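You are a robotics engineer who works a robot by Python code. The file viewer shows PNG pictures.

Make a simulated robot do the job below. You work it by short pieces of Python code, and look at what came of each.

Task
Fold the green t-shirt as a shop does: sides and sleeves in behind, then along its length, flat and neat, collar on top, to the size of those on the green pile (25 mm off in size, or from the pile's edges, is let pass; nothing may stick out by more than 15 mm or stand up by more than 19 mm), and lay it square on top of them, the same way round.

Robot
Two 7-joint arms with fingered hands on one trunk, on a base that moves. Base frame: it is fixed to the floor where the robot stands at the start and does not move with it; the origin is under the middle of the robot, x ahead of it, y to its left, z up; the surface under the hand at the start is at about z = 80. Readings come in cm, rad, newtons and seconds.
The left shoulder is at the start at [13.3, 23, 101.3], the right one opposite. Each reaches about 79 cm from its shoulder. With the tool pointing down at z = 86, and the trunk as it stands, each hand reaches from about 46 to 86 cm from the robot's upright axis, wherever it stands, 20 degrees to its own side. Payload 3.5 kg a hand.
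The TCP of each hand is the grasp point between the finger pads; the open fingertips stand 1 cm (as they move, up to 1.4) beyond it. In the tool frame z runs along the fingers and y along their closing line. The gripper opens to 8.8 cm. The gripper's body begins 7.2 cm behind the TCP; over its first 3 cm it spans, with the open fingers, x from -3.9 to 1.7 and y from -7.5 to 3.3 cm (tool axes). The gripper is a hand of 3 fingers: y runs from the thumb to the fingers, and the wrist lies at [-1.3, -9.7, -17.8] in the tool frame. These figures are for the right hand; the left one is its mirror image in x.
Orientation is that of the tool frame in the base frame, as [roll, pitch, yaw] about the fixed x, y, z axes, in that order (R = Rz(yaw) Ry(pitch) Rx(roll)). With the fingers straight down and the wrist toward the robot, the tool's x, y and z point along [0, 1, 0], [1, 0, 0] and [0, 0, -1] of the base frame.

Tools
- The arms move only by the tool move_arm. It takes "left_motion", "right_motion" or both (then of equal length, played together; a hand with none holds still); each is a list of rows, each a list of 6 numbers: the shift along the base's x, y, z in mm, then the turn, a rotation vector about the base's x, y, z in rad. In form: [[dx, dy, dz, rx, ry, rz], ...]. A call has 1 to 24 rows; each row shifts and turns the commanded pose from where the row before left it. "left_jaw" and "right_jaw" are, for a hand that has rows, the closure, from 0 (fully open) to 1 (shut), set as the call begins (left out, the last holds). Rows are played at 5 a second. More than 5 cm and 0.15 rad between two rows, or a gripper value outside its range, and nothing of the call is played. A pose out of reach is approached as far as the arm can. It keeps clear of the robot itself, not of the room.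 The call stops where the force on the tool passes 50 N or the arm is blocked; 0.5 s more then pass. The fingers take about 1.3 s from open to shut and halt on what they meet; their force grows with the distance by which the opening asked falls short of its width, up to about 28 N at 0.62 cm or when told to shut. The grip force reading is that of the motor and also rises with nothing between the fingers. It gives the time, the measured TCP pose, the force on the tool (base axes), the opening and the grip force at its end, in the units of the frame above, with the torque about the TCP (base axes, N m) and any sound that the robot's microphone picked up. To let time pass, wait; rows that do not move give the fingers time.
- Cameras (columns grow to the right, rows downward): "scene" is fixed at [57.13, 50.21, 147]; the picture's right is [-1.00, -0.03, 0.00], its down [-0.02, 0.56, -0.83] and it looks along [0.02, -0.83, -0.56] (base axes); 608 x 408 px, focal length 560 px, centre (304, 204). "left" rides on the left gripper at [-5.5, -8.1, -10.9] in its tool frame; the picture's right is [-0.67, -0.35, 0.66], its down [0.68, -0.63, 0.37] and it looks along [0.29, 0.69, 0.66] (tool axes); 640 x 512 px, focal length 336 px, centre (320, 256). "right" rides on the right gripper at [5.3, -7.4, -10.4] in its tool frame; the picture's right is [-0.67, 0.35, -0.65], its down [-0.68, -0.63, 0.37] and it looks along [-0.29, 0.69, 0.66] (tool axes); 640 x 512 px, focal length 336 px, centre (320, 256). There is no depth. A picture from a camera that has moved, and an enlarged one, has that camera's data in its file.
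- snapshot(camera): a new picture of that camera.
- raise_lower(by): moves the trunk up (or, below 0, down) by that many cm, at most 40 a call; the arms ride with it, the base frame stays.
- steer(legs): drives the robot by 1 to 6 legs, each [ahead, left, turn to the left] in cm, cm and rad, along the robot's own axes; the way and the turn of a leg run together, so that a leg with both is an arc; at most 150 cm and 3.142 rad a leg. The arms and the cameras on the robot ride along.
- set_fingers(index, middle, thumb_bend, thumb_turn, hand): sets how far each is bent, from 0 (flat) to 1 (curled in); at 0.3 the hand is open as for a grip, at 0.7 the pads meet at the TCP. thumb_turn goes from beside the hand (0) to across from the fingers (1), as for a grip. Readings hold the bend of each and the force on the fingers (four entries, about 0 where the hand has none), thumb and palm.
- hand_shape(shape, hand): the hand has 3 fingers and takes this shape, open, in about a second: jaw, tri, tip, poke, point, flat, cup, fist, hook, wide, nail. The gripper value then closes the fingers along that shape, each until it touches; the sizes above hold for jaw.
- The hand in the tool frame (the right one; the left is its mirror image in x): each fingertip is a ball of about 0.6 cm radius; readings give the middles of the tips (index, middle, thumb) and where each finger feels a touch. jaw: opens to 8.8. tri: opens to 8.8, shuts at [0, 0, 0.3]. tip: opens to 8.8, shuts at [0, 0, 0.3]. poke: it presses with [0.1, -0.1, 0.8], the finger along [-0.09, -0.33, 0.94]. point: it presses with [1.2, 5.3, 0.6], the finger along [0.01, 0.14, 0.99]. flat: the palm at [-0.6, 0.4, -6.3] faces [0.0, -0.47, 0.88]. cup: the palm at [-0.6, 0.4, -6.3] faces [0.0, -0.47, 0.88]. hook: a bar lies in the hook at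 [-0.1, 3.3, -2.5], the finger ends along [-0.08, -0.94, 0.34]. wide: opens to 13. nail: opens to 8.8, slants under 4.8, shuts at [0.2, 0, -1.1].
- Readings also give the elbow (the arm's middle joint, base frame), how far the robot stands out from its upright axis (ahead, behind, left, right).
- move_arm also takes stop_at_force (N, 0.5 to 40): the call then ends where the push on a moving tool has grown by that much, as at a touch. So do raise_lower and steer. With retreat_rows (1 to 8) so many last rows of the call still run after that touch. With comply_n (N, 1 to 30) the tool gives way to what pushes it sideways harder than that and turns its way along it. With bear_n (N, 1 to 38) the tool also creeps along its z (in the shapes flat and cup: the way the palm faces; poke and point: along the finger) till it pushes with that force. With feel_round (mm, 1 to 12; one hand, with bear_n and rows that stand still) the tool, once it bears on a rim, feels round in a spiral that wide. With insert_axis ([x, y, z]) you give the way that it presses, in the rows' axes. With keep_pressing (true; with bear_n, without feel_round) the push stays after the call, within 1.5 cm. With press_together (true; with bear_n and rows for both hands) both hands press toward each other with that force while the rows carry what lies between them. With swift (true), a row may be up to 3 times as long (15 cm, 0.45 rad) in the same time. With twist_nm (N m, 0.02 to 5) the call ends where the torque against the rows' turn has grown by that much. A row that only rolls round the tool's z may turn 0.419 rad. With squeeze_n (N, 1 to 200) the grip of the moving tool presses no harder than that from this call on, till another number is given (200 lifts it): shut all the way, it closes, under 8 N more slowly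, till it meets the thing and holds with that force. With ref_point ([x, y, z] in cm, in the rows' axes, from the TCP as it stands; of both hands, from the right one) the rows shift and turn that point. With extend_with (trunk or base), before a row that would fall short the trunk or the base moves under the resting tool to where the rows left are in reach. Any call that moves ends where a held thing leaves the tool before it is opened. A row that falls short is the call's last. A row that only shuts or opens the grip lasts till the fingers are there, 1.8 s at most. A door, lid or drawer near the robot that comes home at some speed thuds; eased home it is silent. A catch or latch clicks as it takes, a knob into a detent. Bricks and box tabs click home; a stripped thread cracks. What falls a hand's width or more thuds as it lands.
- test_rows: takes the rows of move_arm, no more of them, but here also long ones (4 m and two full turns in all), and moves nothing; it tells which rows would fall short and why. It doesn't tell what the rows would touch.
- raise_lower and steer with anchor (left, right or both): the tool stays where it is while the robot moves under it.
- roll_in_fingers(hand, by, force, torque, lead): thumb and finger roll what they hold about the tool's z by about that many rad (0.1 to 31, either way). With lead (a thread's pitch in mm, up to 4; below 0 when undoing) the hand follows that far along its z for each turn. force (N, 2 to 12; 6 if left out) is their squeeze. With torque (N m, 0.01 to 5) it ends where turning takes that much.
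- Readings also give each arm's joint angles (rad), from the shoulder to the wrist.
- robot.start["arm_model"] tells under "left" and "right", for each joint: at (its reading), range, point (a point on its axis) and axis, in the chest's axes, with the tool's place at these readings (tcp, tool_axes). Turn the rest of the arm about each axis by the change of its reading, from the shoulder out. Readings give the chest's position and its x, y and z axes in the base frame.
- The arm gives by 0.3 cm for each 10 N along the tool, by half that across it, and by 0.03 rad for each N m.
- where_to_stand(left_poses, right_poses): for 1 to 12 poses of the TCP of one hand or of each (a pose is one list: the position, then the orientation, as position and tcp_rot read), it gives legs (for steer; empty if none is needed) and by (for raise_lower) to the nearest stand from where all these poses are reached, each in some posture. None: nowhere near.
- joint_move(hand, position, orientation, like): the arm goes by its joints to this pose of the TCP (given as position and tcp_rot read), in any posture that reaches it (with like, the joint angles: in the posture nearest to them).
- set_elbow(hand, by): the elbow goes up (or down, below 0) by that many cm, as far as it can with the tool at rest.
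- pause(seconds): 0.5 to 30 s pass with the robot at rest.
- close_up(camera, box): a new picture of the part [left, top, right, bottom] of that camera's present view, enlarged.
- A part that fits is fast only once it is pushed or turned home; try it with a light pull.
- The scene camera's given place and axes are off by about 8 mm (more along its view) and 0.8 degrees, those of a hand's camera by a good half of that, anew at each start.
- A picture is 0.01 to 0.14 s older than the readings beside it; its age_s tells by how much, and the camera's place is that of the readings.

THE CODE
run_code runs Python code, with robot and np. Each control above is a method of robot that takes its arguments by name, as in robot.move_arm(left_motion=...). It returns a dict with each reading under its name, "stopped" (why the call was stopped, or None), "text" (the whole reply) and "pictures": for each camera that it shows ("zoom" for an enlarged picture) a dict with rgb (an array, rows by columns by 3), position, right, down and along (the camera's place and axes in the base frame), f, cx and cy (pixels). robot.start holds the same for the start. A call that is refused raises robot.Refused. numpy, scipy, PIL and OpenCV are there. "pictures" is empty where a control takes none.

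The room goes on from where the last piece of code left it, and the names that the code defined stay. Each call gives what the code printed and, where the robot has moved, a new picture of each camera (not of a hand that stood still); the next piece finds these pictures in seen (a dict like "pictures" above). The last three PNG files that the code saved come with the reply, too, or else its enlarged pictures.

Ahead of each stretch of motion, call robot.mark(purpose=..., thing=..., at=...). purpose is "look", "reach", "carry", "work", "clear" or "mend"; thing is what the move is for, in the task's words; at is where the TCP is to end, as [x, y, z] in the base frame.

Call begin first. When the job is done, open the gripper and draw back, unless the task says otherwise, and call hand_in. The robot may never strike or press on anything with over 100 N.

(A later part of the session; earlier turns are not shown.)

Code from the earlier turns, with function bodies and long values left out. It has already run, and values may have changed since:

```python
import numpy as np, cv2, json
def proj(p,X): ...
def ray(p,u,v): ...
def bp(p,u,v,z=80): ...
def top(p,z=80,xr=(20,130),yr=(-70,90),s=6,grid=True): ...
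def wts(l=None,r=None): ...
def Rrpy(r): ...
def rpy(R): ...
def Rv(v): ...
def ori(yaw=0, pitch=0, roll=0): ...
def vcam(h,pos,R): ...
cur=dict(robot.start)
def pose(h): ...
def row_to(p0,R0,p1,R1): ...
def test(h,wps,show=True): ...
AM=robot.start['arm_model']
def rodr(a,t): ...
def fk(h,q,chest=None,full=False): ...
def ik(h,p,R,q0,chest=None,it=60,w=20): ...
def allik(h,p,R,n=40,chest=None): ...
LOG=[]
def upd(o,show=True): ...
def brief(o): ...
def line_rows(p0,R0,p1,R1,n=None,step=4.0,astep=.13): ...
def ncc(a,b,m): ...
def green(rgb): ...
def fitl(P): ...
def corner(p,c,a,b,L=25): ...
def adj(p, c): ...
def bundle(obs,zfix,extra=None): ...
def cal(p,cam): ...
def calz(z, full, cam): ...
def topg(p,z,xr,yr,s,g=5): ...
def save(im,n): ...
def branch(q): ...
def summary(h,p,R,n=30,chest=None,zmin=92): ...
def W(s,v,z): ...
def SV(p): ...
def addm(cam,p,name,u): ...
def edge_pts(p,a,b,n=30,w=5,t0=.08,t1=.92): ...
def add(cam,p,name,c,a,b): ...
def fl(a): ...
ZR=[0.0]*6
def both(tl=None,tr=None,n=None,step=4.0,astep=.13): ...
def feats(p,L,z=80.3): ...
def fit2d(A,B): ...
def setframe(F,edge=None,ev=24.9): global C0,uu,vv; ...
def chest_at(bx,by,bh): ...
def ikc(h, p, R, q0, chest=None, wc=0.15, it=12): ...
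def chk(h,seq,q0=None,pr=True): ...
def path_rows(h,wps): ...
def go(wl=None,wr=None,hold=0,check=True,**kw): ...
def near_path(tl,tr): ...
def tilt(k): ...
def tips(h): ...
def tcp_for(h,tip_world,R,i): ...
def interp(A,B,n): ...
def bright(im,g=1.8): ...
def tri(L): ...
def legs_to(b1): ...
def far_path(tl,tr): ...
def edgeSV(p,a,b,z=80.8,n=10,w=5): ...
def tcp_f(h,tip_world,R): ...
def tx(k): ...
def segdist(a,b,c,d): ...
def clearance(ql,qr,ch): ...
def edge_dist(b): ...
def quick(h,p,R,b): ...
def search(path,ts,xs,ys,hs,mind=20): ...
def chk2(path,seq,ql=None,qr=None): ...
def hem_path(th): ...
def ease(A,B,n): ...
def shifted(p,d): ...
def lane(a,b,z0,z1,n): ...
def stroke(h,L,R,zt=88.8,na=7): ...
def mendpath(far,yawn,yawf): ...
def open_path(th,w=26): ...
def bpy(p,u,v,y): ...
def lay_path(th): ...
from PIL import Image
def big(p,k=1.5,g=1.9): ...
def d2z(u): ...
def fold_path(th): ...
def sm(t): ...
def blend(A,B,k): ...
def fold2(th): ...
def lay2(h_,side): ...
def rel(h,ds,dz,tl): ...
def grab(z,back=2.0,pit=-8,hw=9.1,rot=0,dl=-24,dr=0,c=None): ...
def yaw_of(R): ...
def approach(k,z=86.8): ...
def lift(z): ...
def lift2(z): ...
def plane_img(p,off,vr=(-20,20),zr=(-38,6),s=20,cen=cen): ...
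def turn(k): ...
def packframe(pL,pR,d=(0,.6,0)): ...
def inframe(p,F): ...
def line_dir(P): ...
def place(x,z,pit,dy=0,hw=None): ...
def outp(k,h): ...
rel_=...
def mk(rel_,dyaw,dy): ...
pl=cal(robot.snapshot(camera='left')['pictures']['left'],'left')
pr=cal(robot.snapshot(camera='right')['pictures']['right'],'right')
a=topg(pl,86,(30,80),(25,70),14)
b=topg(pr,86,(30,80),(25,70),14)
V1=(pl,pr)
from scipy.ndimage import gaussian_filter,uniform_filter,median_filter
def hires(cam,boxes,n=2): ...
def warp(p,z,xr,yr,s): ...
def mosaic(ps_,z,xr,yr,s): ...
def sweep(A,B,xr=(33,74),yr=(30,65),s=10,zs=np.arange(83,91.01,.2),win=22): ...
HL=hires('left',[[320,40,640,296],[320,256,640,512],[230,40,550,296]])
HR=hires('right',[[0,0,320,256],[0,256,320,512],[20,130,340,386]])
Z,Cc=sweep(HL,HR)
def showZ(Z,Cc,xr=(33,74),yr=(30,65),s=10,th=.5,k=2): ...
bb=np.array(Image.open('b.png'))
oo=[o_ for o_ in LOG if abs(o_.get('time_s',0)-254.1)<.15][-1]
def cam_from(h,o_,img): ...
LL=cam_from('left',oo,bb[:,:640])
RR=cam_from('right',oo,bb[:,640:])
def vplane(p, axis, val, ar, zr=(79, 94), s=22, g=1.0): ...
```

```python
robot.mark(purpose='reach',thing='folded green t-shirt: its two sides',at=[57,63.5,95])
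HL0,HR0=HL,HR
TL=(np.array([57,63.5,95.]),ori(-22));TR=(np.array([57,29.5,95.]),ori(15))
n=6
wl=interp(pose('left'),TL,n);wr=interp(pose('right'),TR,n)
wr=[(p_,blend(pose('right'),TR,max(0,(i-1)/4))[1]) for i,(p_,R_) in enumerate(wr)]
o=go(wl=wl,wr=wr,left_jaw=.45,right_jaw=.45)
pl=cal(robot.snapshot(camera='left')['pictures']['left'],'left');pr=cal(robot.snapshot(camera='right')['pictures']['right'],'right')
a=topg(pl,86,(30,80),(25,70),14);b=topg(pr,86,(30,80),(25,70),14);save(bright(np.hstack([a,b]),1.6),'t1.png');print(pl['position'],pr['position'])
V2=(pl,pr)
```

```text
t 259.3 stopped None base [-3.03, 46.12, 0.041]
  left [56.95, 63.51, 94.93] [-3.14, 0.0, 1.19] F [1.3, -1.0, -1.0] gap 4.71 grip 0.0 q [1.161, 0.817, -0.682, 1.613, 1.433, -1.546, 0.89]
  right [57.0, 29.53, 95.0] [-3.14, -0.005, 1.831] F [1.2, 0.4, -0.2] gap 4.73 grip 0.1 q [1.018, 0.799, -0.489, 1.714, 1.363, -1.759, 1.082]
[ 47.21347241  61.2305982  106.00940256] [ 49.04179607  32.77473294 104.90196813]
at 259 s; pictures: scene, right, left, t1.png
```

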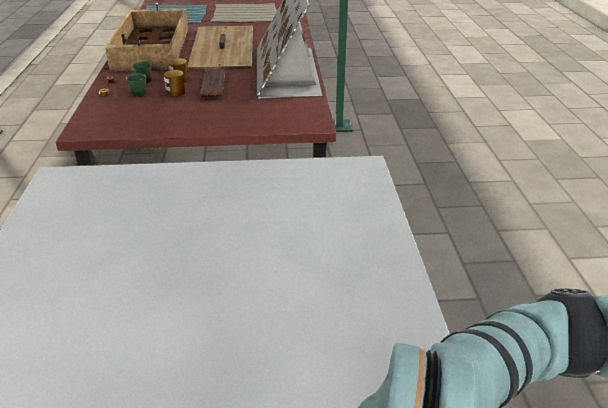

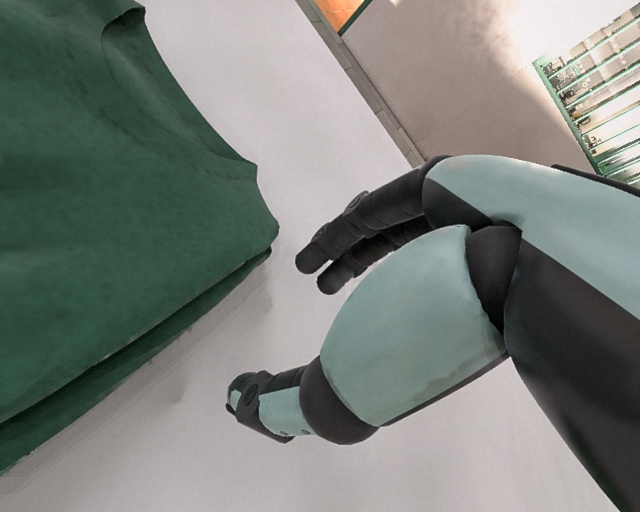

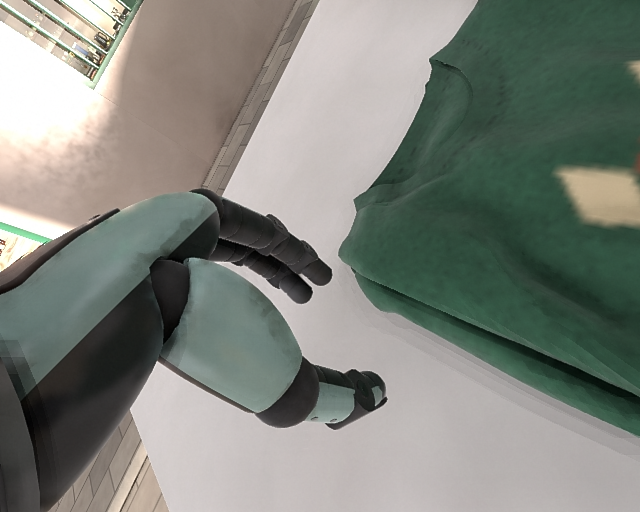

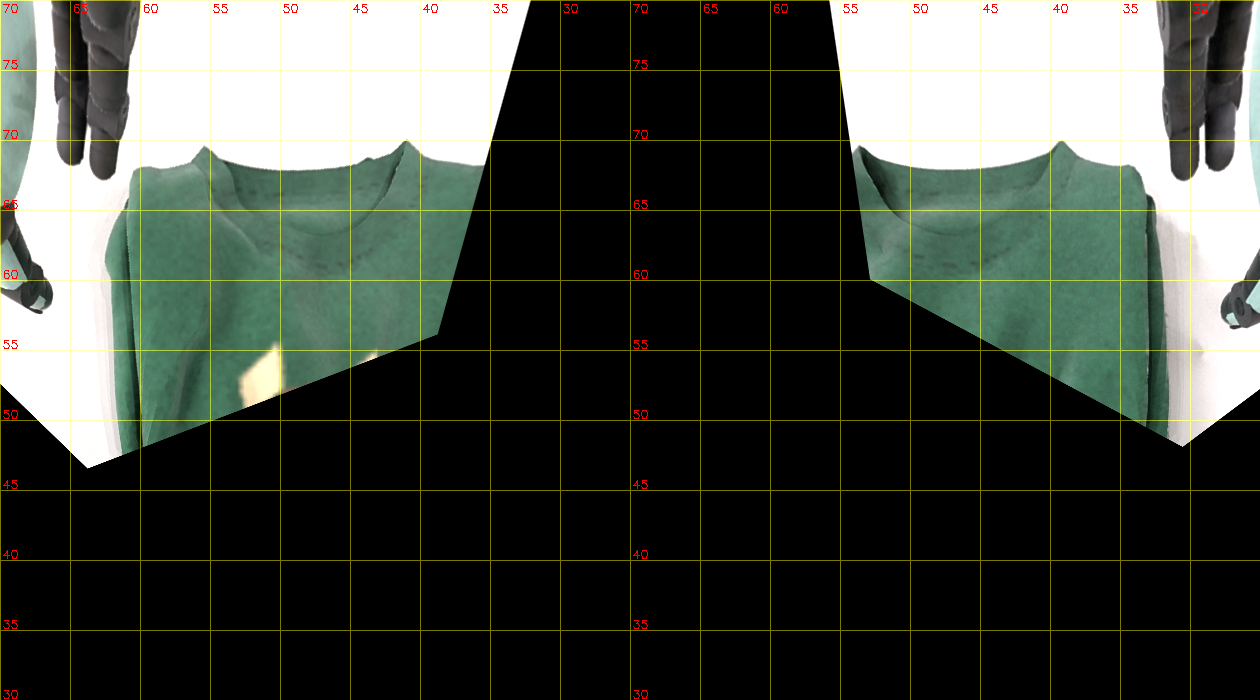

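```python
HL=hires('left',[[320,0,640,256],[320,200,640,456]],3);HR=hires('right',[[0,0,320,256],[0,230,320,486]],3)
Z1,C1=sweep(HL,HL0,xr=(44,72),yr=(30,65),win=20);Z2,C2=sweep(HR,HR0,xr=(44,72),yr=(30,65),win=20);Z3,C3=sweep(HL,HR0,xr=(44,72),yr=(30,65),win=20)
save(np.hstack([showZ(Z1,C1,xr=(44,72),th=.45),showZ(Z2,C2,xr=(44,72),th=.45)]),'z.png')
save(np.hstack([big(HL[1],1.1,1.9),big(HR[1],1.1,1.9)]),'zl.png')
pl,pr=V2
print('collar R',tri([(pl,(430.5,60)),(pr,(257,165)),(V1[0],(333,128)),(V1[1],(286,137))]))
print('collar L',tri([(pl,(355,199)),(pr,(144,9)),(V1[1],(165,23))]))
print('leaf tip L',tri([(pl,(555,168)),(V1[0],(357,233)),(V1[1],(96,105))]))
```

```text
collar R (array([71.46647216, 39.62549573, 84.64917607]), [0.16, 0.06, 0.18, 0.17])
collar L (array([70.96064282, 55.01515797, 84.70145292]), [0.08, 0.11, 0.18])
leaf tip L (array([54.82222939, 51.05574633, 87.83226758]), [0.09, 0.22, 0.17])
at 259 s; pictures: z.png, zl.png
```

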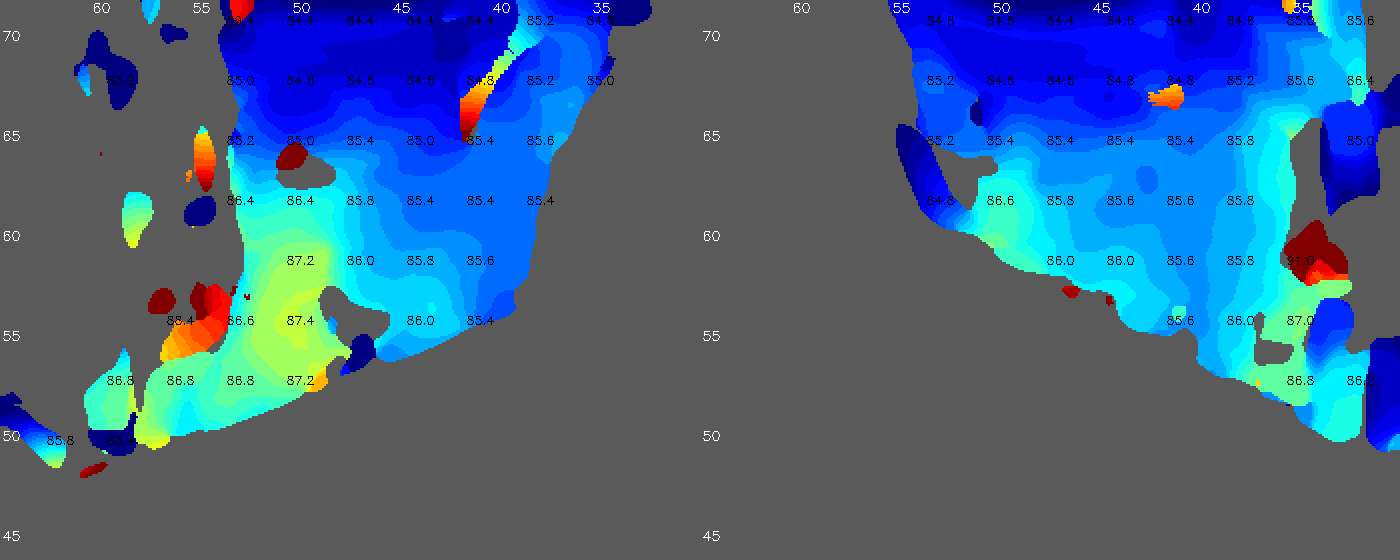

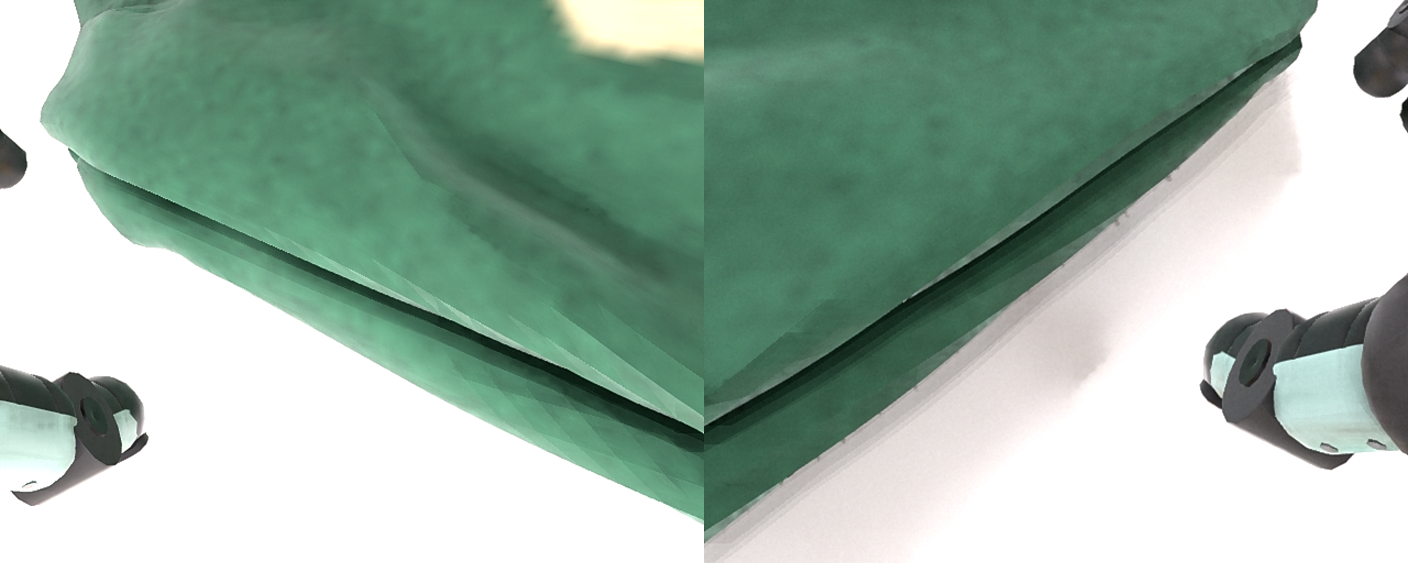

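```python
robot.mark(purpose='work',thing='folded green t-shirt: tuck in its sides',at=[55.5,61.5,84.7])
RL=ori(6.5,0,-16);RRt=ori(-1.5,0,16)
FT=dict(left=np.array([[-.5,4.9,.2],[0,-5,.1]]),right=np.array([[.5,4.9,.2],[0,-5,.1]]))
def side(h,xm,ym,zm):
    R=RL if h=='left' else RRt
    return (np.array([xm,ym,zm])-R@FT[h].mean(0),R)
TL=side('left',55.5,63.9,84.45);TR=side('right',55.5,30.2,84.35)
print(FT['left']@RL.T+TL[0],FT['right']@RRt.T+TR[0])
o=go(wl=ease(pose('left'),TL,6),wr=ease(pose('right'),TR,6),left_jaw=0,right_jaw=0)
print(tips('left').round(2),tips('right').round(2))
pl=cal(robot.snapshot(camera='left')['pictures']['left'],'left');pr=cal(robot.snapshot(camera='right')['pictures']['right'],'right');print(pl['position'],pr['position'])
save(np.hstack([bright(pl['rgb'],1.7),bright(pr['rgb'],1.7)]),'b2.png')
```

```text
[[60.44694532 64.20789199 84.47084625]
 [50.55305468 63.59210801 84.42915375]] [[60.45495525 30.32443432 84.37084625]
 [50.54504475 30.07556568 84.32915375]]
t 261.4 stopped None base [-3.03, 46.12, 0.041]
  left [55.58, 64.19, 84.56] [3.14, 0.279, 1.682] F [0.2, 0.3, -0.9] gap 8.7 grip 0.0 q [0.871, 0.757, -0.656, 1.679, 1.049, -1.37, 1.408]
  right [55.57, 29.9, 84.43] [-3.14, -0.276, 1.541] F [-0.4, -0.4, 0.6] gap 8.7 grip 0.0 q [0.731, 0.714, -0.454, 1.731, 1.059, -1.459, 1.276]
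[[60.13 64.11 84.32]
 [60.46 65.66 84.08]
 [50.61 63.59 84.49]] [[60.29 30.3  84.25]
 [60.56 29.01 83.93]
 [50.57 30.07 84.36]]
[47.65282979 60.80995046 96.77632694] [48.74219453 32.46417301 95.40323157]
at 261 s; pictures: scene, right, left, b2.png
```

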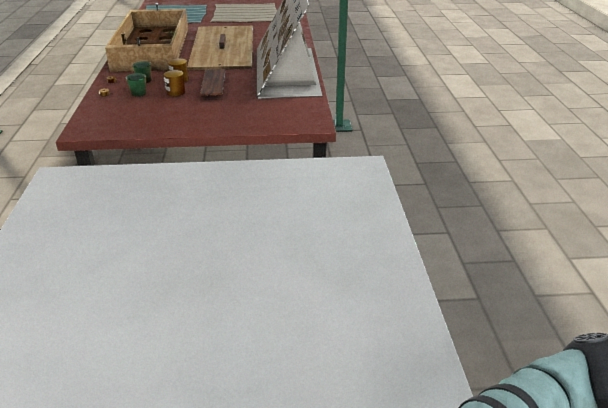

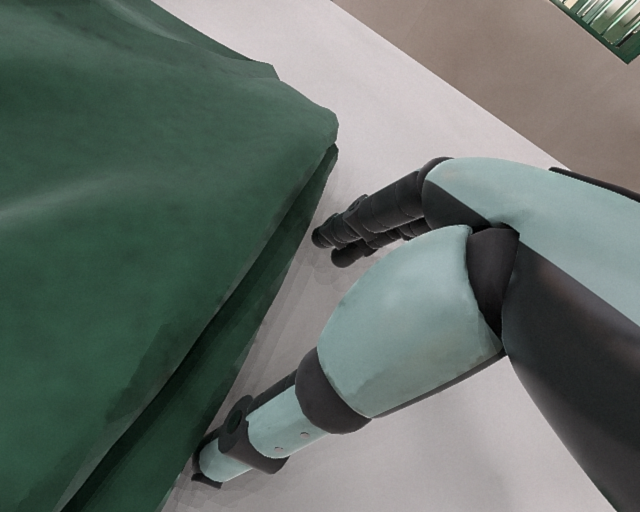

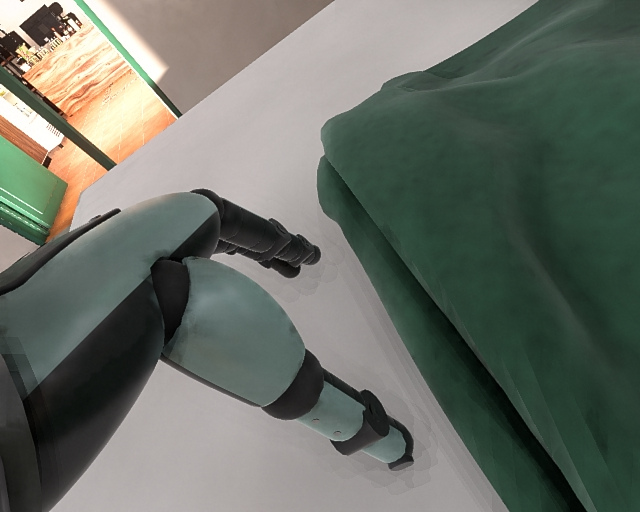

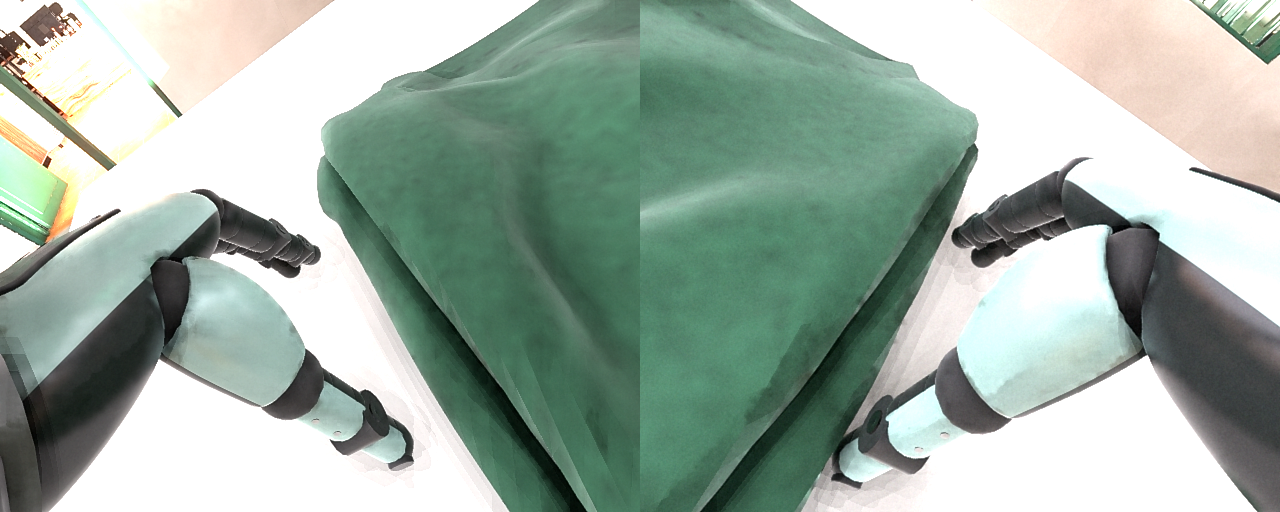

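```python
V3=(pl,pr)
HL3=hires('left',[[310,0,630,256],[320,256,640,512]],3);HR3=hires('right',[[20,0,340,256],[0,256,320,512]],3)
Z1,C1=sweep(HL3,HL,xr=(46,72),yr=(44,65),win=16);Z2,C2=sweep(HR3,HR,xr=(46,72),yr=(30,51),win=16)
save(np.hstack([showZ(Z1,C1,xr=(46,72),yr=(44,65),th=.4,k=3),showZ(Z2,C2,xr=(46,72),yr=(30,51),th=.4,k=3)]),'z.png')
def sides(pl,pr,z=85):
    a=topg(pl,z,(44,72),(55,67),28,1);b=topg(pr,z,(44,72),(27,39),28,1);return bright(np.hstack([a,b]),1.9)
save(np.hstack([sides(pl,pr,84.9),sides(pl,pr,86.4)]),'t1.png')
```

```text
at 261 s; pictures: z.png, t1.png
```

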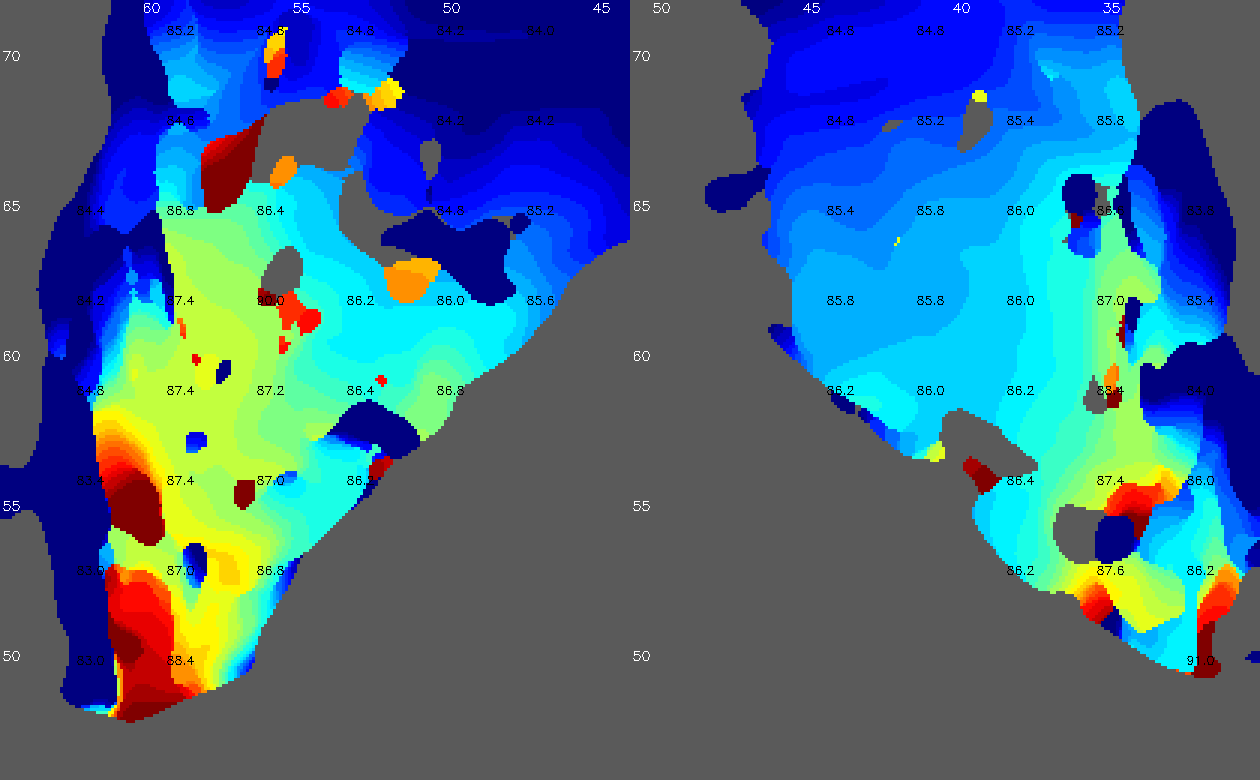

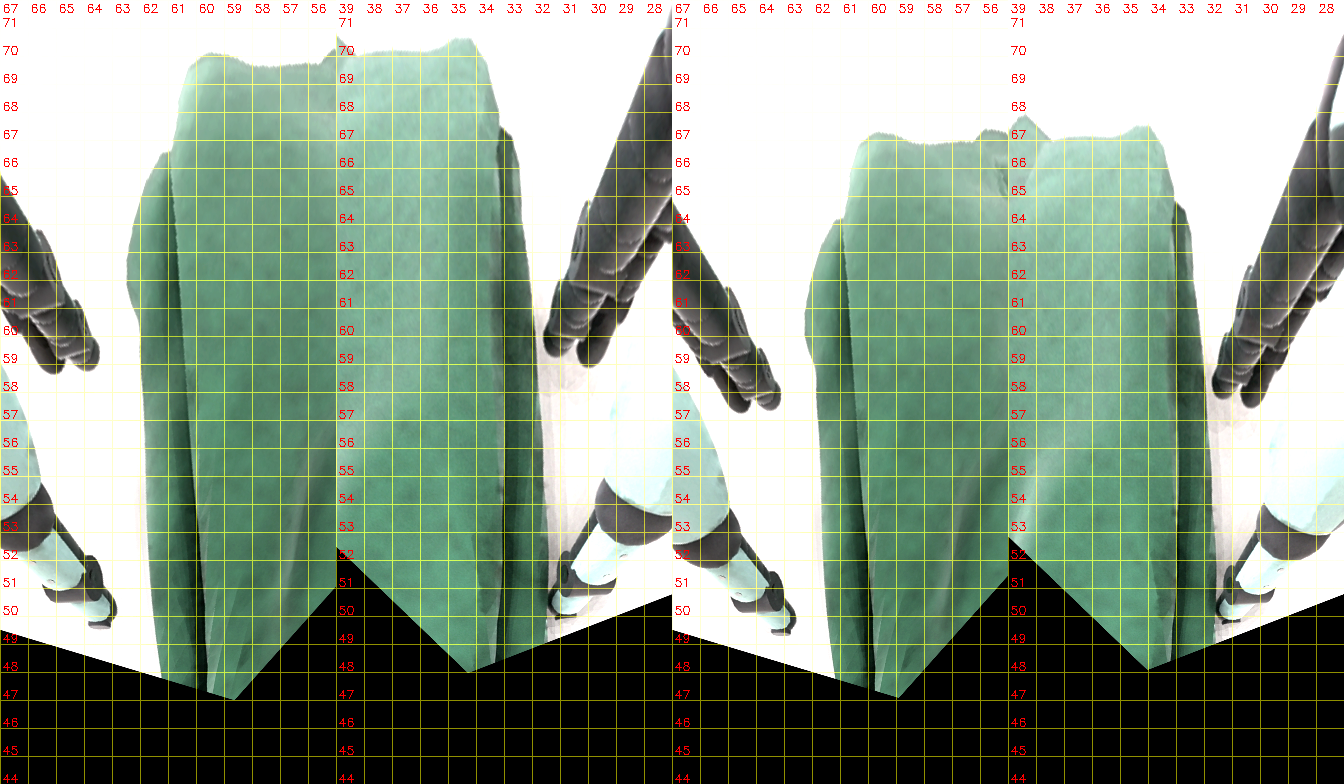

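```python
rl=[[0,-6,0.5,0,0,0]]*2+[[0,-2.9,0.55,0,0,0]]*6+[ZR]*2+[[0,7,0,0,0,0]]*2
rr=[ZR]*2+[[0,3.4,0.6,0,0,0]]*6+[ZR]*2+[[0,-7,0,0,0,0]]*2
o=upd(robot.move_arm(left_motion=rl,right_motion=rr))
print(tips('left').round(2),tips('right').round(2))
pl=cal(robot.snapshot(camera='left')['pictures']['left'],'left');pr=cal(robot.snapshot(camera='right')['pictures']['right'],'right');print(pl['position'],pr['position'])
save(np.hstack([sides(pl,pr,84.9),sides(pl,pr,86.4)]),'t1.png')
```

```text
t 264.2 stopped None base [-3.03, 46.12, 0.041]
  left [55.55, 62.66, 85.1] [3.138, 0.279, 1.681] F [-0.4, -0.7, 0.0] gap 8.7 grip 0.1 q [0.892, 0.728, -0.665, 1.684, 1.04, -1.408, 1.447]
  right [55.48, 30.57, 84.74] [-3.14, -0.276, 1.541] F [0.0, -0.8, 0.1] gap 8.7 grip 0.1 q [0.742, 0.703, -0.459, 1.737, 1.058, -1.477, 1.297]
[[60.1  62.58 84.87]
 [60.43 64.13 84.62]
 [50.58 62.07 85.02]] [[60.2  30.97 84.56]
 [60.47 29.68 84.24]
 [50.48 30.74 84.67]]
[47.62267566 59.28994216 97.29633028] [48.66204471 33.11448837 95.70332624]
at 264 s; pictures: scene, right, left, t1.png
```

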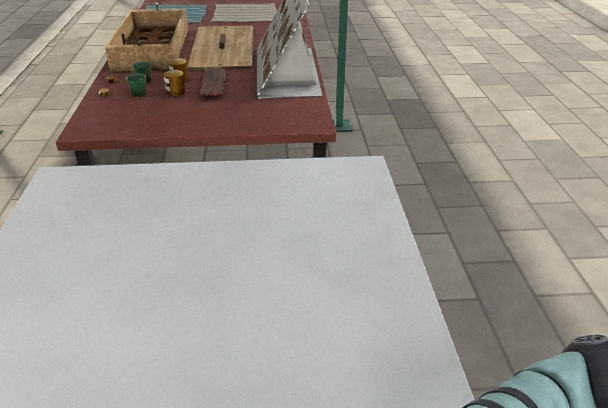

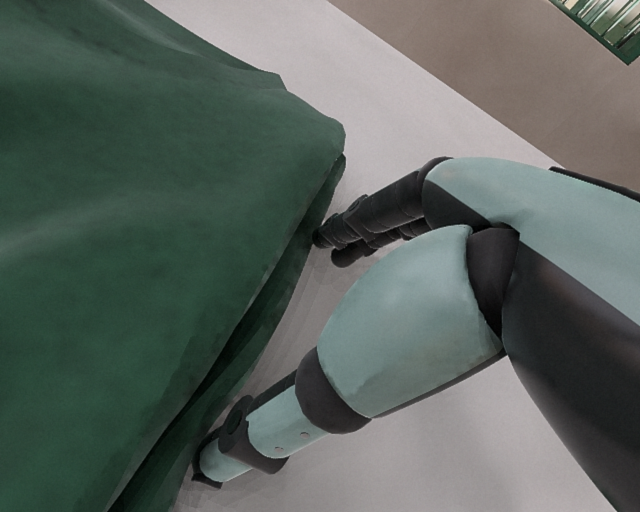

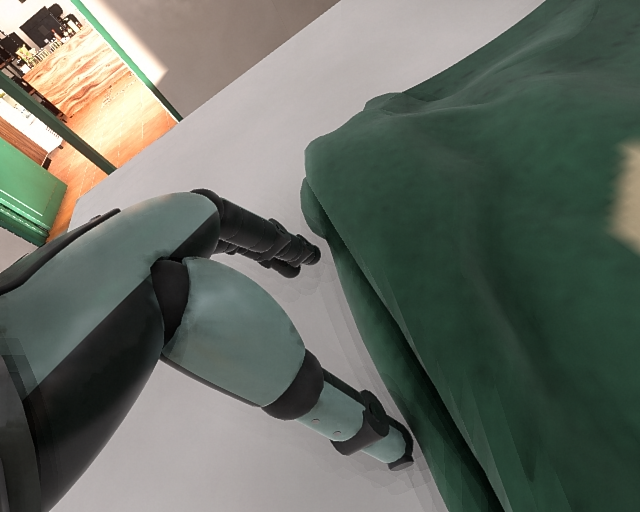

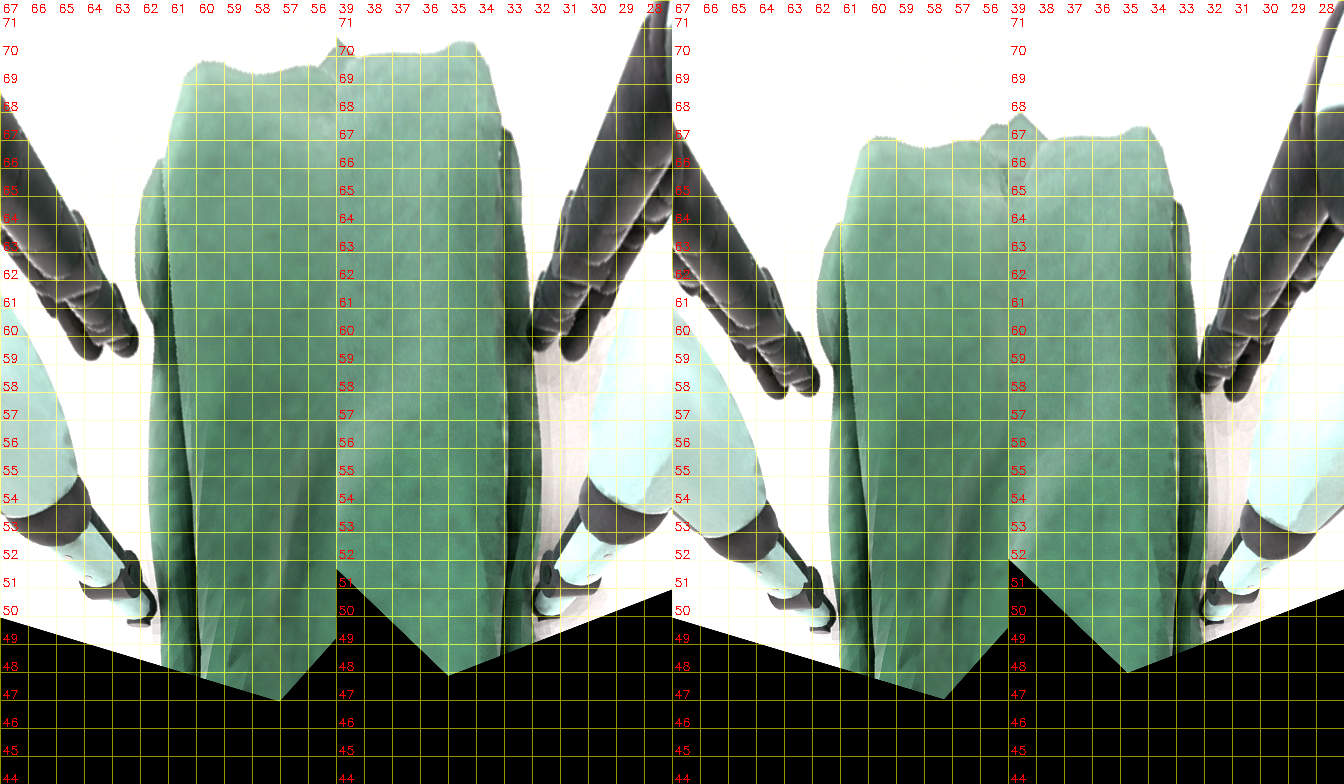

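```python
PY=2.6
def grab2(c,z,ang,pit=0,hw=9.3,dl=0,dr=22):
    # ang: direction (deg) in which the fingers' side (the chest) faces
    a=np.radians(ang);f=np.array([np.cos(a),np.sin(a),0]);l=np.array([-f[1],f[0],0]);c=np.r_[c[0],c[1],z]
    T=Rv(-l*np.radians(pit))
    return dict(left=(c+l*hw,T@ori(ang+dl)),right=(c-l*hw,T@ori(ang+dr)))
def onpile(x,z,pit,dy=0,**k): return grab2((x,47.0+dy+(x-54)*np.tan(np.radians(PY))),z,PY,pit,**k)
print(np.abs(onpile(40,90,20,dl=-22,dr=0)['left'][1]-place(40,90,20)['left'][1]).max())
Bp=(-7,46,0.04)
ql,qr=chk2(None,[(onpile(*a),Bp) for a in[(45,92,10),(37,88,20),(37,85.4,20),(38.3,85.6,20),(43,98,8),(48,112,5),(42,121,0)]])
AX=99.3;ua=np.array([np.cos(np.radians(AX)),np.sin(np.radians(AX))]);COL=np.array([56.4,18.7])
def ontab(d,z,pit,rot=0,**k): return grab2(COL-ua*d,z,AX-180+rot,pit,**k)
for Bl in [(8.5,22.2,-.594),(8,26,-.75),(7,30,-.85)]:
    print(Bl,round(edge_dist(Bl),1));a=Bl[2];cc=np.array(Bl[:2])+49*np.array([np.cos(a),np.sin(a)])
    seq=[grab2(cc,121,np.degrees(a)),ontab(8,119,8,25),ontab(2,117,10,8),ontab(1,114,8),ontab(6,110,3),ontab(16,104,0),ontab(24,97,-5),ontab(30,89,-12),ontab(34,82.5,-20)]
    _=chk2(None,[(P,Bl) for P in seq],ql,qr)
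```

```text
1.1102230246251565e-16
 [-7.0e+00  4.6e+01  4.0e-02] L err 0.0 m 0.48 [ 1.   0.6 -0.8  2.   1.1 -2.1  1.9] ez 98 | R err 0.0 m 0.45 [ 0.9  0.7 -0.6  2.1  1.1 -1.7  1.2] ez 97 | clear 19
 [-7.0e+00  4.6e+01  4.0e-02] L err 0.0 m 0.21 [ 0.7  0.6 -0.9  2.3  0.6 -2.2  1.9] ez 91 | R err 0.0 m 0.14 [ 0.6  0.7 -0.7  2.4  0.6 -1.7  1.2] ez 91 | clear 19
 [-7.0e+00  4.6e+01  4.0e-02] L err 0.0 m 0.25 [ 0.6  0.5 -0.9  2.3  0.5 -2.   1.8] ez 89 | R err 0.0 m 0.19 [ 0.5  0.7 -0.7  2.3  0.5 -1.6  1.2] ez 90 | clear 19
 [-7.0e+00  4.6e+01  4.0e-02] L err 0.0 m 0.29 [ 0.6  0.5 -0.9  2.2  0.5 -2.   1.8] ez 89 | R err 0.0 m 0.22 [ 0.5  0.7 -0.7  2.3  0.5 -1.5  1.1] ez 90 | clear 19
 [-7.0e+00  4.6e+01  4.0e-02] L err 0.0 m 0.39 [ 1.1  0.5 -0.6  2.1  1.4 -2.5  2. ] ez 98 | R err 0.0 m 0.37 [ 1.   0.7 -0.5  2.1  1.3 -2.   1.3] ez 99 | clear 19
 [-7.0e+00  4.6e+01  4.0e-02] L err 0.0 m 0.65 [ 1.6  0.8 -0.8  1.8  1.8 -2.2  1.9] ez 116 | R err 0.0 m 0.73 [ 1.4  0.8 -0.6  1.8  1.7 -2.   1.3] ez 112 | clear 19
 [-7.0e+00  4.6e+01  4.0e-02] L err 0.0 m 0.68 [ 2.   0.9 -1.1  1.7  2.2 -2.1  2. ] ez 128 | R err 0.0 m 0.70 [ 1.8  1.  -0.8  1.8  2.2 -2.   1.5] ez 123 | clear 19
(8.5, 22.2, -0.594) 24.2
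Traceback (most recent call last):
  File "code51", line 7, in chk2
    ql,el,ml=ikc('left',*P['left'],ql,ch);qr,er,mr=ikc('right',*P['right'],qr,ch)
             ~~~^^^^^^^^^^^^^^^^^^^^^^^^^
  File "code27", line 20, in ikc
    lo,hi=np.array(AM[h]['range']).T;q,e=ik(h,p,R,q0,chest)
                                         ~~^^^^^^^^^^^^^^^^
  File "code5", line 26, in ik
    pp,Q,pts,axs=fk(h,q,chest,True)
                 ~~^^^^^^^^^^^^^^^^
  File "code5", line 12, in fk
    pts.append(R@PT[h][i]+t);axs.append(R@AX[h][i])
                                          ~~^^^
TypeError: 'float' object is not subscriptable
at 264 s; pictures: none, as the robot has not moved
```

```python
SAX=99.3
AX={h:np.array(AM[h]['axis'],float)/np.linalg.norm(AM[h]['axis'],axis=1)[:,None] for h in('left','right')}
Bc=tuple(cur['robot x, y, heading']);print(fk('left',np.array(cur['left_joint angles']),chest_at(*Bc),True)[0],pose('left')[0])
def ontab(d,z,pit,rot=0,**k): return grab2(COL-ua*d,z,SAX-180+rot,pit,**k)
for Bl in [(8.5,22.2,-.594),(8,26,-.75),(7,30,-.85)]:
    print(Bl,round(edge_dist(Bl),1));a=Bl[2];cc=np.array(Bl[:2])+49*np.array([np.cos(a),np.sin(a)])
    seq=[grab2(cc,121,np.degrees(a)),ontab(8,119,8,25),ontab(2,117,10,8),ontab(1,114,8),ontab(6,110,3),ontab(16,104,0),ontab(24,97,-5),ontab(30,89,-12),ontab(34,82.5,-20)]
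    _=chk2(None,[(P,Bl) for P in seq],ql,qr)
```

```text
[55.26687492 62.65865013 85.41021206] [55.55 62.66 85.1 ]
(8.5, 22.2, -0.594) 24.2
 [ 8.5  22.2  -0.59] L err 0.0 m 0.68 [ 2.1  1.  -1.1  1.8  2.2 -2.1  1.9] ez 129 | R err 0.0 m 0.72 [ 1.9  1.  -0.9  1.8  2.1 -2.   1.5] ez 124 | clear 19
 [ 8.5  22.2  -0.59] L err 0.0 m 0.65 [ 1.5  1.5 -0.6  1.9  2.1 -1.6  0.9] ez 120 | R err 0.0 m 0.62 [ 2.3  0.5 -1.3  1.6  2.1 -2.   2.2] ez 133 | clear 19
 [ 8.5  22.2  -0.59] L err 0.0 m 0.57 [ 1.1  1.6 -0.4  1.8  2.3 -1.5  0.4] ez 118 | R err 0.0 m 0.33 [ 2.6  0.2 -1.5  1.4  2.4 -2.1  2.6] ez 136 | clear 19
 [ 8.5  22.2  -0.59] L err 0.0 m 0.53 [ 1.1  1.5 -0.3  1.8  2.3 -1.6  0.3] ez 115 | R err 0.0 m 0.27 [ 2.7  0.1 -1.6  1.3  2.6 -2.1  2.7] ez 136 | clear 19
 [ 8.5  22.2  -0.59] L err 0.0 m 0.68 [ 1.2  1.3 -0.5  1.7  2.2 -1.6  0.4] ez 113 | R err 0.0 m 0.32 [ 2.6  0.2 -1.7  1.5  2.4 -1.9  2.7] ez 135 | clear 19
 [ 8.5  22.2  -0.59] L err 0.0 m 0.94 [ 1.3  1.  -0.6  1.5  1.9 -1.6  0.4] ez 110 | R err 0.0 m 0.39 [ 2.4  0.4 -1.8  1.7  2.1 -1.7  2.6] ez 132 | clear 19
 [ 8.5  22.2  -0.59] L err 0.0 m 1.06 [ 1.4  0.7 -0.7  1.1  1.7 -1.6  0.2] ez 108 | R err 0.0 m 0.51 [ 2.1  0.6 -1.7  1.7  1.8 -1.6  2.5] ez 125 | clear 19
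 [ 8.5  22.2  -0.59] L err 0.4 m 0.16 [ 1.6  0.2 -1.   0.2  1.9 -1.3 -0.2] ez 111 | R err 0.0 m 0.73 [ 1.7  0.6 -1.6  1.6  1.6 -1.5  2.3] ez 116 | clear 18
 [ 8.5  22.2  -0.59] L err 16.7 m 0.12 [ 1.6  0.1 -1.6  0.2  2.5 -1.2 -0.3] ez 107 | R err 0.0 m 1.02 [ 1.5  0.6 -1.4  1.3  1.6 -1.4  2. ] ez 109 | clear 11
(8, 26, -0.75) 24.3
 [ 8.   26.   -0.75] L err 0.0 m 0.68 [ 2.1  1.  -1.1  1.8  2.2 -2.1  1.9] ez 129 | R err 0.0 m 0.72 [ 1.9  1.  -0.9  1.8  2.1 -2.   1.5] ez 124 | clear 19
 [ 8.   26.   -0.75] L err 0.0 m 0.60 [ 1.4  1.7 -0.6  1.9  2.1 -1.6  1. ] ez 122 | R err 0.0 m 0.70 [ 2.3  0.4 -1.2  1.5  2.  -2.   2.1] ez 130 | clear 19
 [ 8.   26.   -0.75] L err 0.0 m 0.50 [ 1.   1.9 -0.4  1.9  2.4 -1.2  0.3] ez 123 | R err 0.0 m 0.41 [ 2.6  0.2 -1.4  1.4  2.3 -2.1  2.5] ez 134 | clear 19
 [ 8.   26.   -0.75] L err 0.0 m 0.44 [ 0.9  1.8 -0.3  1.8  2.4 -1.3  0.2] ez 121 | R err 0.0 m 0.35 [ 2.6  0.1 -1.5  1.3  2.4 -2.1  2.6] ez 134 | clear 19
 [ 8.   26.   -0.75] L err 0.0 m 0.67 [ 1.1  1.5 -0.4  1.8  2.2 -1.5  0.4] ez 115 | R err 0.0 m 0.42 [ 2.5  0.2 -1.6  1.4  2.3 -1.9  2.6] ez 132 | clear 19
 [ 8.   26.   -0.75] L err 0.0 m 0.94 [ 1.2  1.1 -0.6  1.5  1.9 -1.6  0.4] ez 111 | R err 0.0 m 0.53 [ 2.2  0.3 -1.6  1.5  2.  -1.8  2.5] ez 127 | clear 19
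 [ 8.   26.   -0.75] L err 0.0 m 1.11 [ 1.3  0.8 -0.7  1.2  1.7 -1.5  0.3] ez 108 | R err 0.0 m 0.72 [ 1.9  0.4 -1.5  1.5  1.8 -1.7  2.3] ez 120 | clear 19
 [ 8.   26.   -0.75] L err 0.0 m 0.33 [ 1.5  0.4 -0.7  0.4  1.6 -1.4 -0.1] ez 109 | R err 0.0 m 0.84 [ 1.6  0.4 -1.4  1.3  1.6 -1.5  2. ] ez 112 | clear 19
 [ 8.   26.   -0.75] L err 6.5 m 0.03 [ 1.6  0.1 -0.9  0.1  1.8 -1.3 -0.4] ez 109 | R err 0.0 m 0.76 [ 1.5  0.4 -1.3  0.9  1.5 -1.4  1.7] ez 107 | clear 6
(7, 30, -0.85) 24.9
 [ 7.   30.   -0.85] L err 0.0 m 0.68 [ 2.1  1.  -1.1  1.8  2.2 -2.1  1.9] ez 129 | R err 0.0 m 0.72 [ 1.9  1.  -0.9  1.8  2.1 -2.   1.5] ez 124 | clear 19
 [ 7.   30.   -0.85] L err 0.0 m 0.62 [ 1.4  1.7 -0.7  1.9  2.1 -1.6  1. ] ez 122 | R err 0.0 m 0.71 [ 2.2  0.3 -1.1  1.3  1.9 -1.9  1.9] ez 128 | clear 19
 [ 7.   30.   -0.85] L err 0.0 m 0.51 [ 1.1  1.9 -0.6  1.9  2.4 -1.2  0.3] ez 124 | R err 0.0 m 0.50 [ 2.5  0.1 -1.3  1.3  2.2 -2.1  2.4] ez 132 | clear 19
 [ 7.   30.   -0.85] L err 0.0 m 0.42 [ 1.1  1.9 -0.6  1.8  2.4 -1.2  0.1] ez 123 | R err 0.0 m 0.43 [ 2.5  0.  -1.4  1.2  2.3 -2.1  2.5] ez 132 | clear 19
 [ 7.   30.   -0.85] L err 0.0 m 0.67 [ 1.1  1.6 -0.5  1.8  2.2 -1.4  0.4] ez 117 | R err 0.0 m 0.53 [ 2.4  0.1 -1.5  1.3  2.2 -2.   2.5] ez 130 | clear 19
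 [ 7.   30.   -0.85] L err 0.0 m 0.93 [ 1.2  1.2 -0.6  1.5  1.9 -1.5  0.4] ez 112 | R err 0.0 m 0.66 [ 2.1  0.3 -1.5  1.3  1.9 -1.8  2.3] ez 124 | clear 19
 [ 7.   30.   -0.85] L err 0.0 m 1.06 [ 1.3  0.9 -0.7  1.1  1.8 -1.5  0.3] ez 109 | R err 0.0 m 0.70 [ 1.8  0.3 -1.4  1.2  1.7 -1.7  2. ] ez 117 | clear 19
 [ 7.   30.   -0.85] L err 0.7 m 0.16 [ 1.6  0.4 -1.1  0.2  2.  -1.3 -0.2] ez 111 | R err 0.0 m 0.63 [ 1.6  0.2 -1.3  0.9  1.5 -1.5  1.7] ez 110 | clear 18
 [ 7.   30.   -0.85] L err 8.6 m 0.03 [ 1.5  0.1 -1.5  0.1  2.5 -1.4 -0.4] ez 104 | R err 0.6 m 0.16 [ 1.6 -0.  -1.4  0.2  1.8 -1.2  1.1] ez 108 | clear 4
at 264 s; pictures: none, as the robot has not moved
```

```python
robot.mark(purpose='mend',thing='folded green t-shirt: lower half too wide, take it down by its fold edge',at=[37,55.6,85.4])
T=onpile(43,92,14,dy=.1,dl=0,dr=15)
def arc(h,T,n):
    p0,R0=pose(h);out=[]
    for k in np.arange(1,n+1)/n:
        p_,R_=blend((p0,R0),T,max(0,(k*n-1)/(n-1)));p_[2]=p0[2]+(T[0][2]-p0[2])*min(1,k*2.2);out.append((p_,R_))
    return out
o=go(wl=arc('left',T['left'],6),wr=arc('right',T['right'],6),left_jaw=.5,right_jaw=.5)
o=upd(robot.steer(legs=[[-4,0,0]]))
pl=cal(robot.snapshot(camera='left')['pictures']['left'],'left');pr=cal(robot.snapshot(camera='right')['pictures']['right'],'right');print(pl['position'],pr['position'])
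a=topg(pl,85.6,(30,62),(25,68),16);b=topg(pr,85.6,(30,62),(25,68),16);save(bright(np.hstack([a,b]),1.7),'t1.png')
```

```text
t 265.9 stopped None base [-3.03, 46.12, 0.041]
  left [42.64, 55.85, 92.02] [2.89, 0.005, 1.618] F [1.4, -0.2, -0.2] gap 3.74 grip 0.1 q [0.937, 0.623, -0.866, 2.286, 1.042, -2.314, 2.094]
  right [43.41, 37.29, 92.06] [2.906, 0.063, 1.872] F [0.5, 0.4, -0.3] gap 4.29 grip 0.0 q [0.777, 0.724, -0.667, 2.342, 0.967, -1.953, 1.515]
t 267.4 stopped None base [-7.51, 46.39, 0.04]
  left [38.55, 55.78, 92.02] [2.894, 0.005, 1.62] F [0.0, 0.0, -0.5] gap 4.31 grip 0.1 q [0.939, 0.623, -0.864, 2.283, 1.044, -2.313, 2.093]
  right [39.37, 37.14, 92.07] [2.906, 0.063, 1.873] F [-0.7, 0.7, 0.3] gap 4.37 grip 0.1 q [0.775, 0.728, -0.663, 2.34, 0.965, -1.946, 1.511]
[ 28.1233116   49.47541391 100.74280181] [29.00010872 39.91825325 99.77554207]
at 267 s; pictures: scene, right, left, t1.png
```

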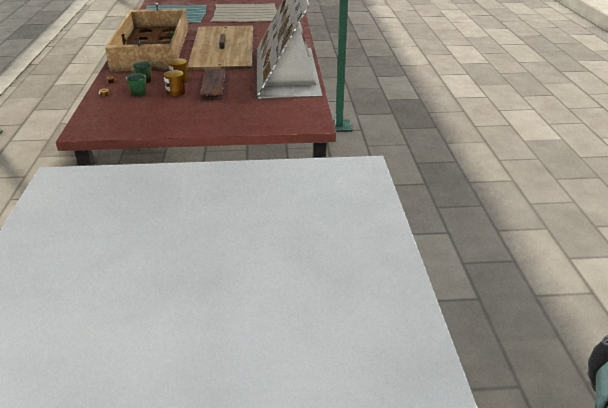

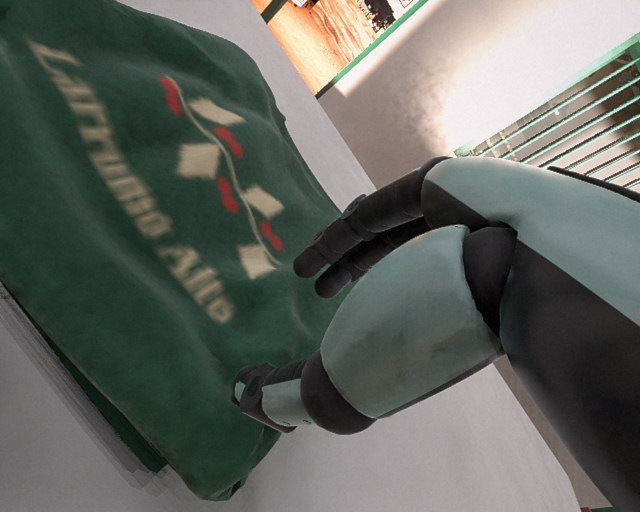

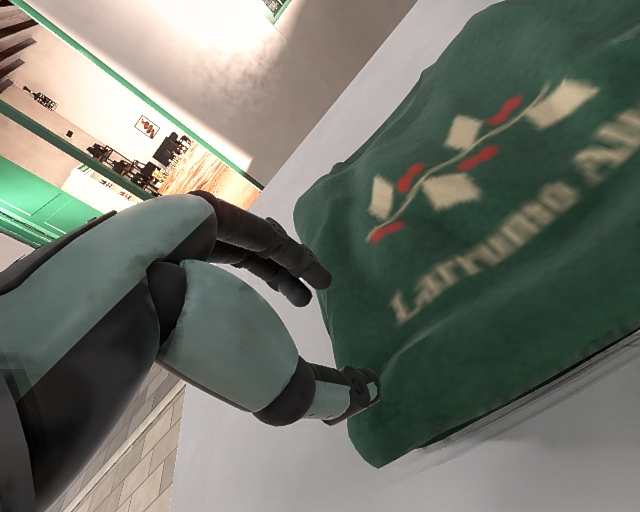

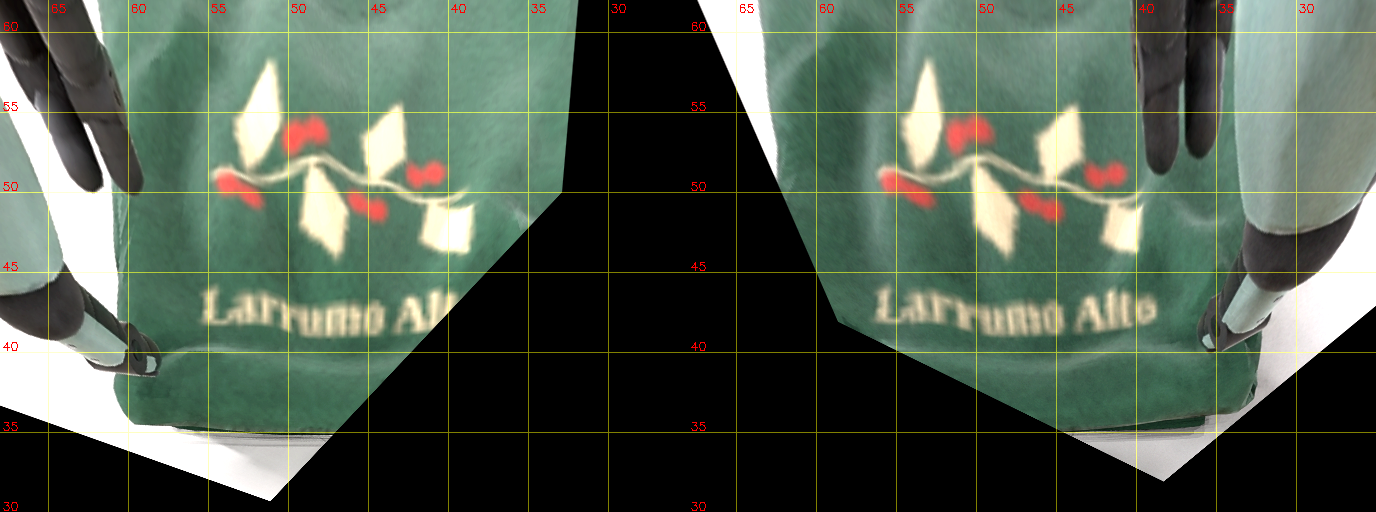

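```python
T=onpile(37.3,85.55,20,dy=.2,dl=0,dr=18)
o=go(wl=ease(pose('left'),T['left'],4),wr=ease(pose('right'),T['right'],4))
print(tips('left').round(1),tips('right').round(1))
yl=np.radians(PY);yr=np.radians(PY+18)
o=upd(robot.move_arm(left_motion=[fl([1.15*np.cos(yl),1.15*np.sin(yl),.1,0,0,0])]*10+[ZR]*3,right_motion=[fl([1.15*np.cos(yr),1.15*np.sin(yr),.1,0,0,0])]*10+[ZR]*3,left_jaw=1,right_jaw=1,squeeze_n=7.5))
print(tips('left').round(1),tips('right').round(1))
zl=robot.close_up(camera='left',box=[240,220,480,412])['pictures']['zoom']
zr=robot.close_up(camera='right',box=[160,220,400,412])['pictures']['zoom']
save(np.hstack([big(zl,1.1,2),big(zr,1.1,2)]),'zl.png')
```

```text
t 268.7 stopped None base [-7.49, 46.39, 0.04]
  left [36.92, 55.75, 85.5] [2.793, 0.003, 1.613] F [0.5, -1.4, 0.4] gap 4.31 grip 0.2 q [0.846, 0.672, -1.108, 2.274, 0.627, -2.089, 2.107]
  right [37.81, 37.18, 85.5] [2.811, 0.109, 1.912] F [0.5, -0.9, 0.1] gap 4.37 grip 0.1 q [0.604, 0.763, -0.831, 2.334, 0.515, -1.635, 1.403]
[[39.7 55.4 86. ]
 [39.6 56.7 86.2]
 [34.3 55.7 84.3]] [[40.2 38.6 86.1]
 [40.8 37.3 86.3]
 [35.4 36.2 84.2]]
t 271.4 stopped None base [-7.49, 46.39, 0.04]
  left [38.01, 55.82, 85.74] [2.793, 0.003, 1.613] F [-0.2, -1.7, 2.7] gap 0.0 grip 7.4 q [0.867, 0.679, -1.096, 2.244, 0.634, -2.049, 2.084]
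  right [38.92, 37.61, 85.76] [2.81, 0.107, 1.911] F [0.4, 1.6, 3.1] gap 0.0 grip 7.4 q [0.63, 0.749, -0.822, 2.297, 0.531, -1.623, 1.391]
[[38.7 55.2 85.5]
 [38.8 56.8 85.6]
 [37.1 55.6 84.9]] [[39.3 38.2 85.5]
 [39.9 36.9 85.7]
 [37.9 37.1 85. ]]
at 271 s; pictures: scene, right, left, zl.png
```

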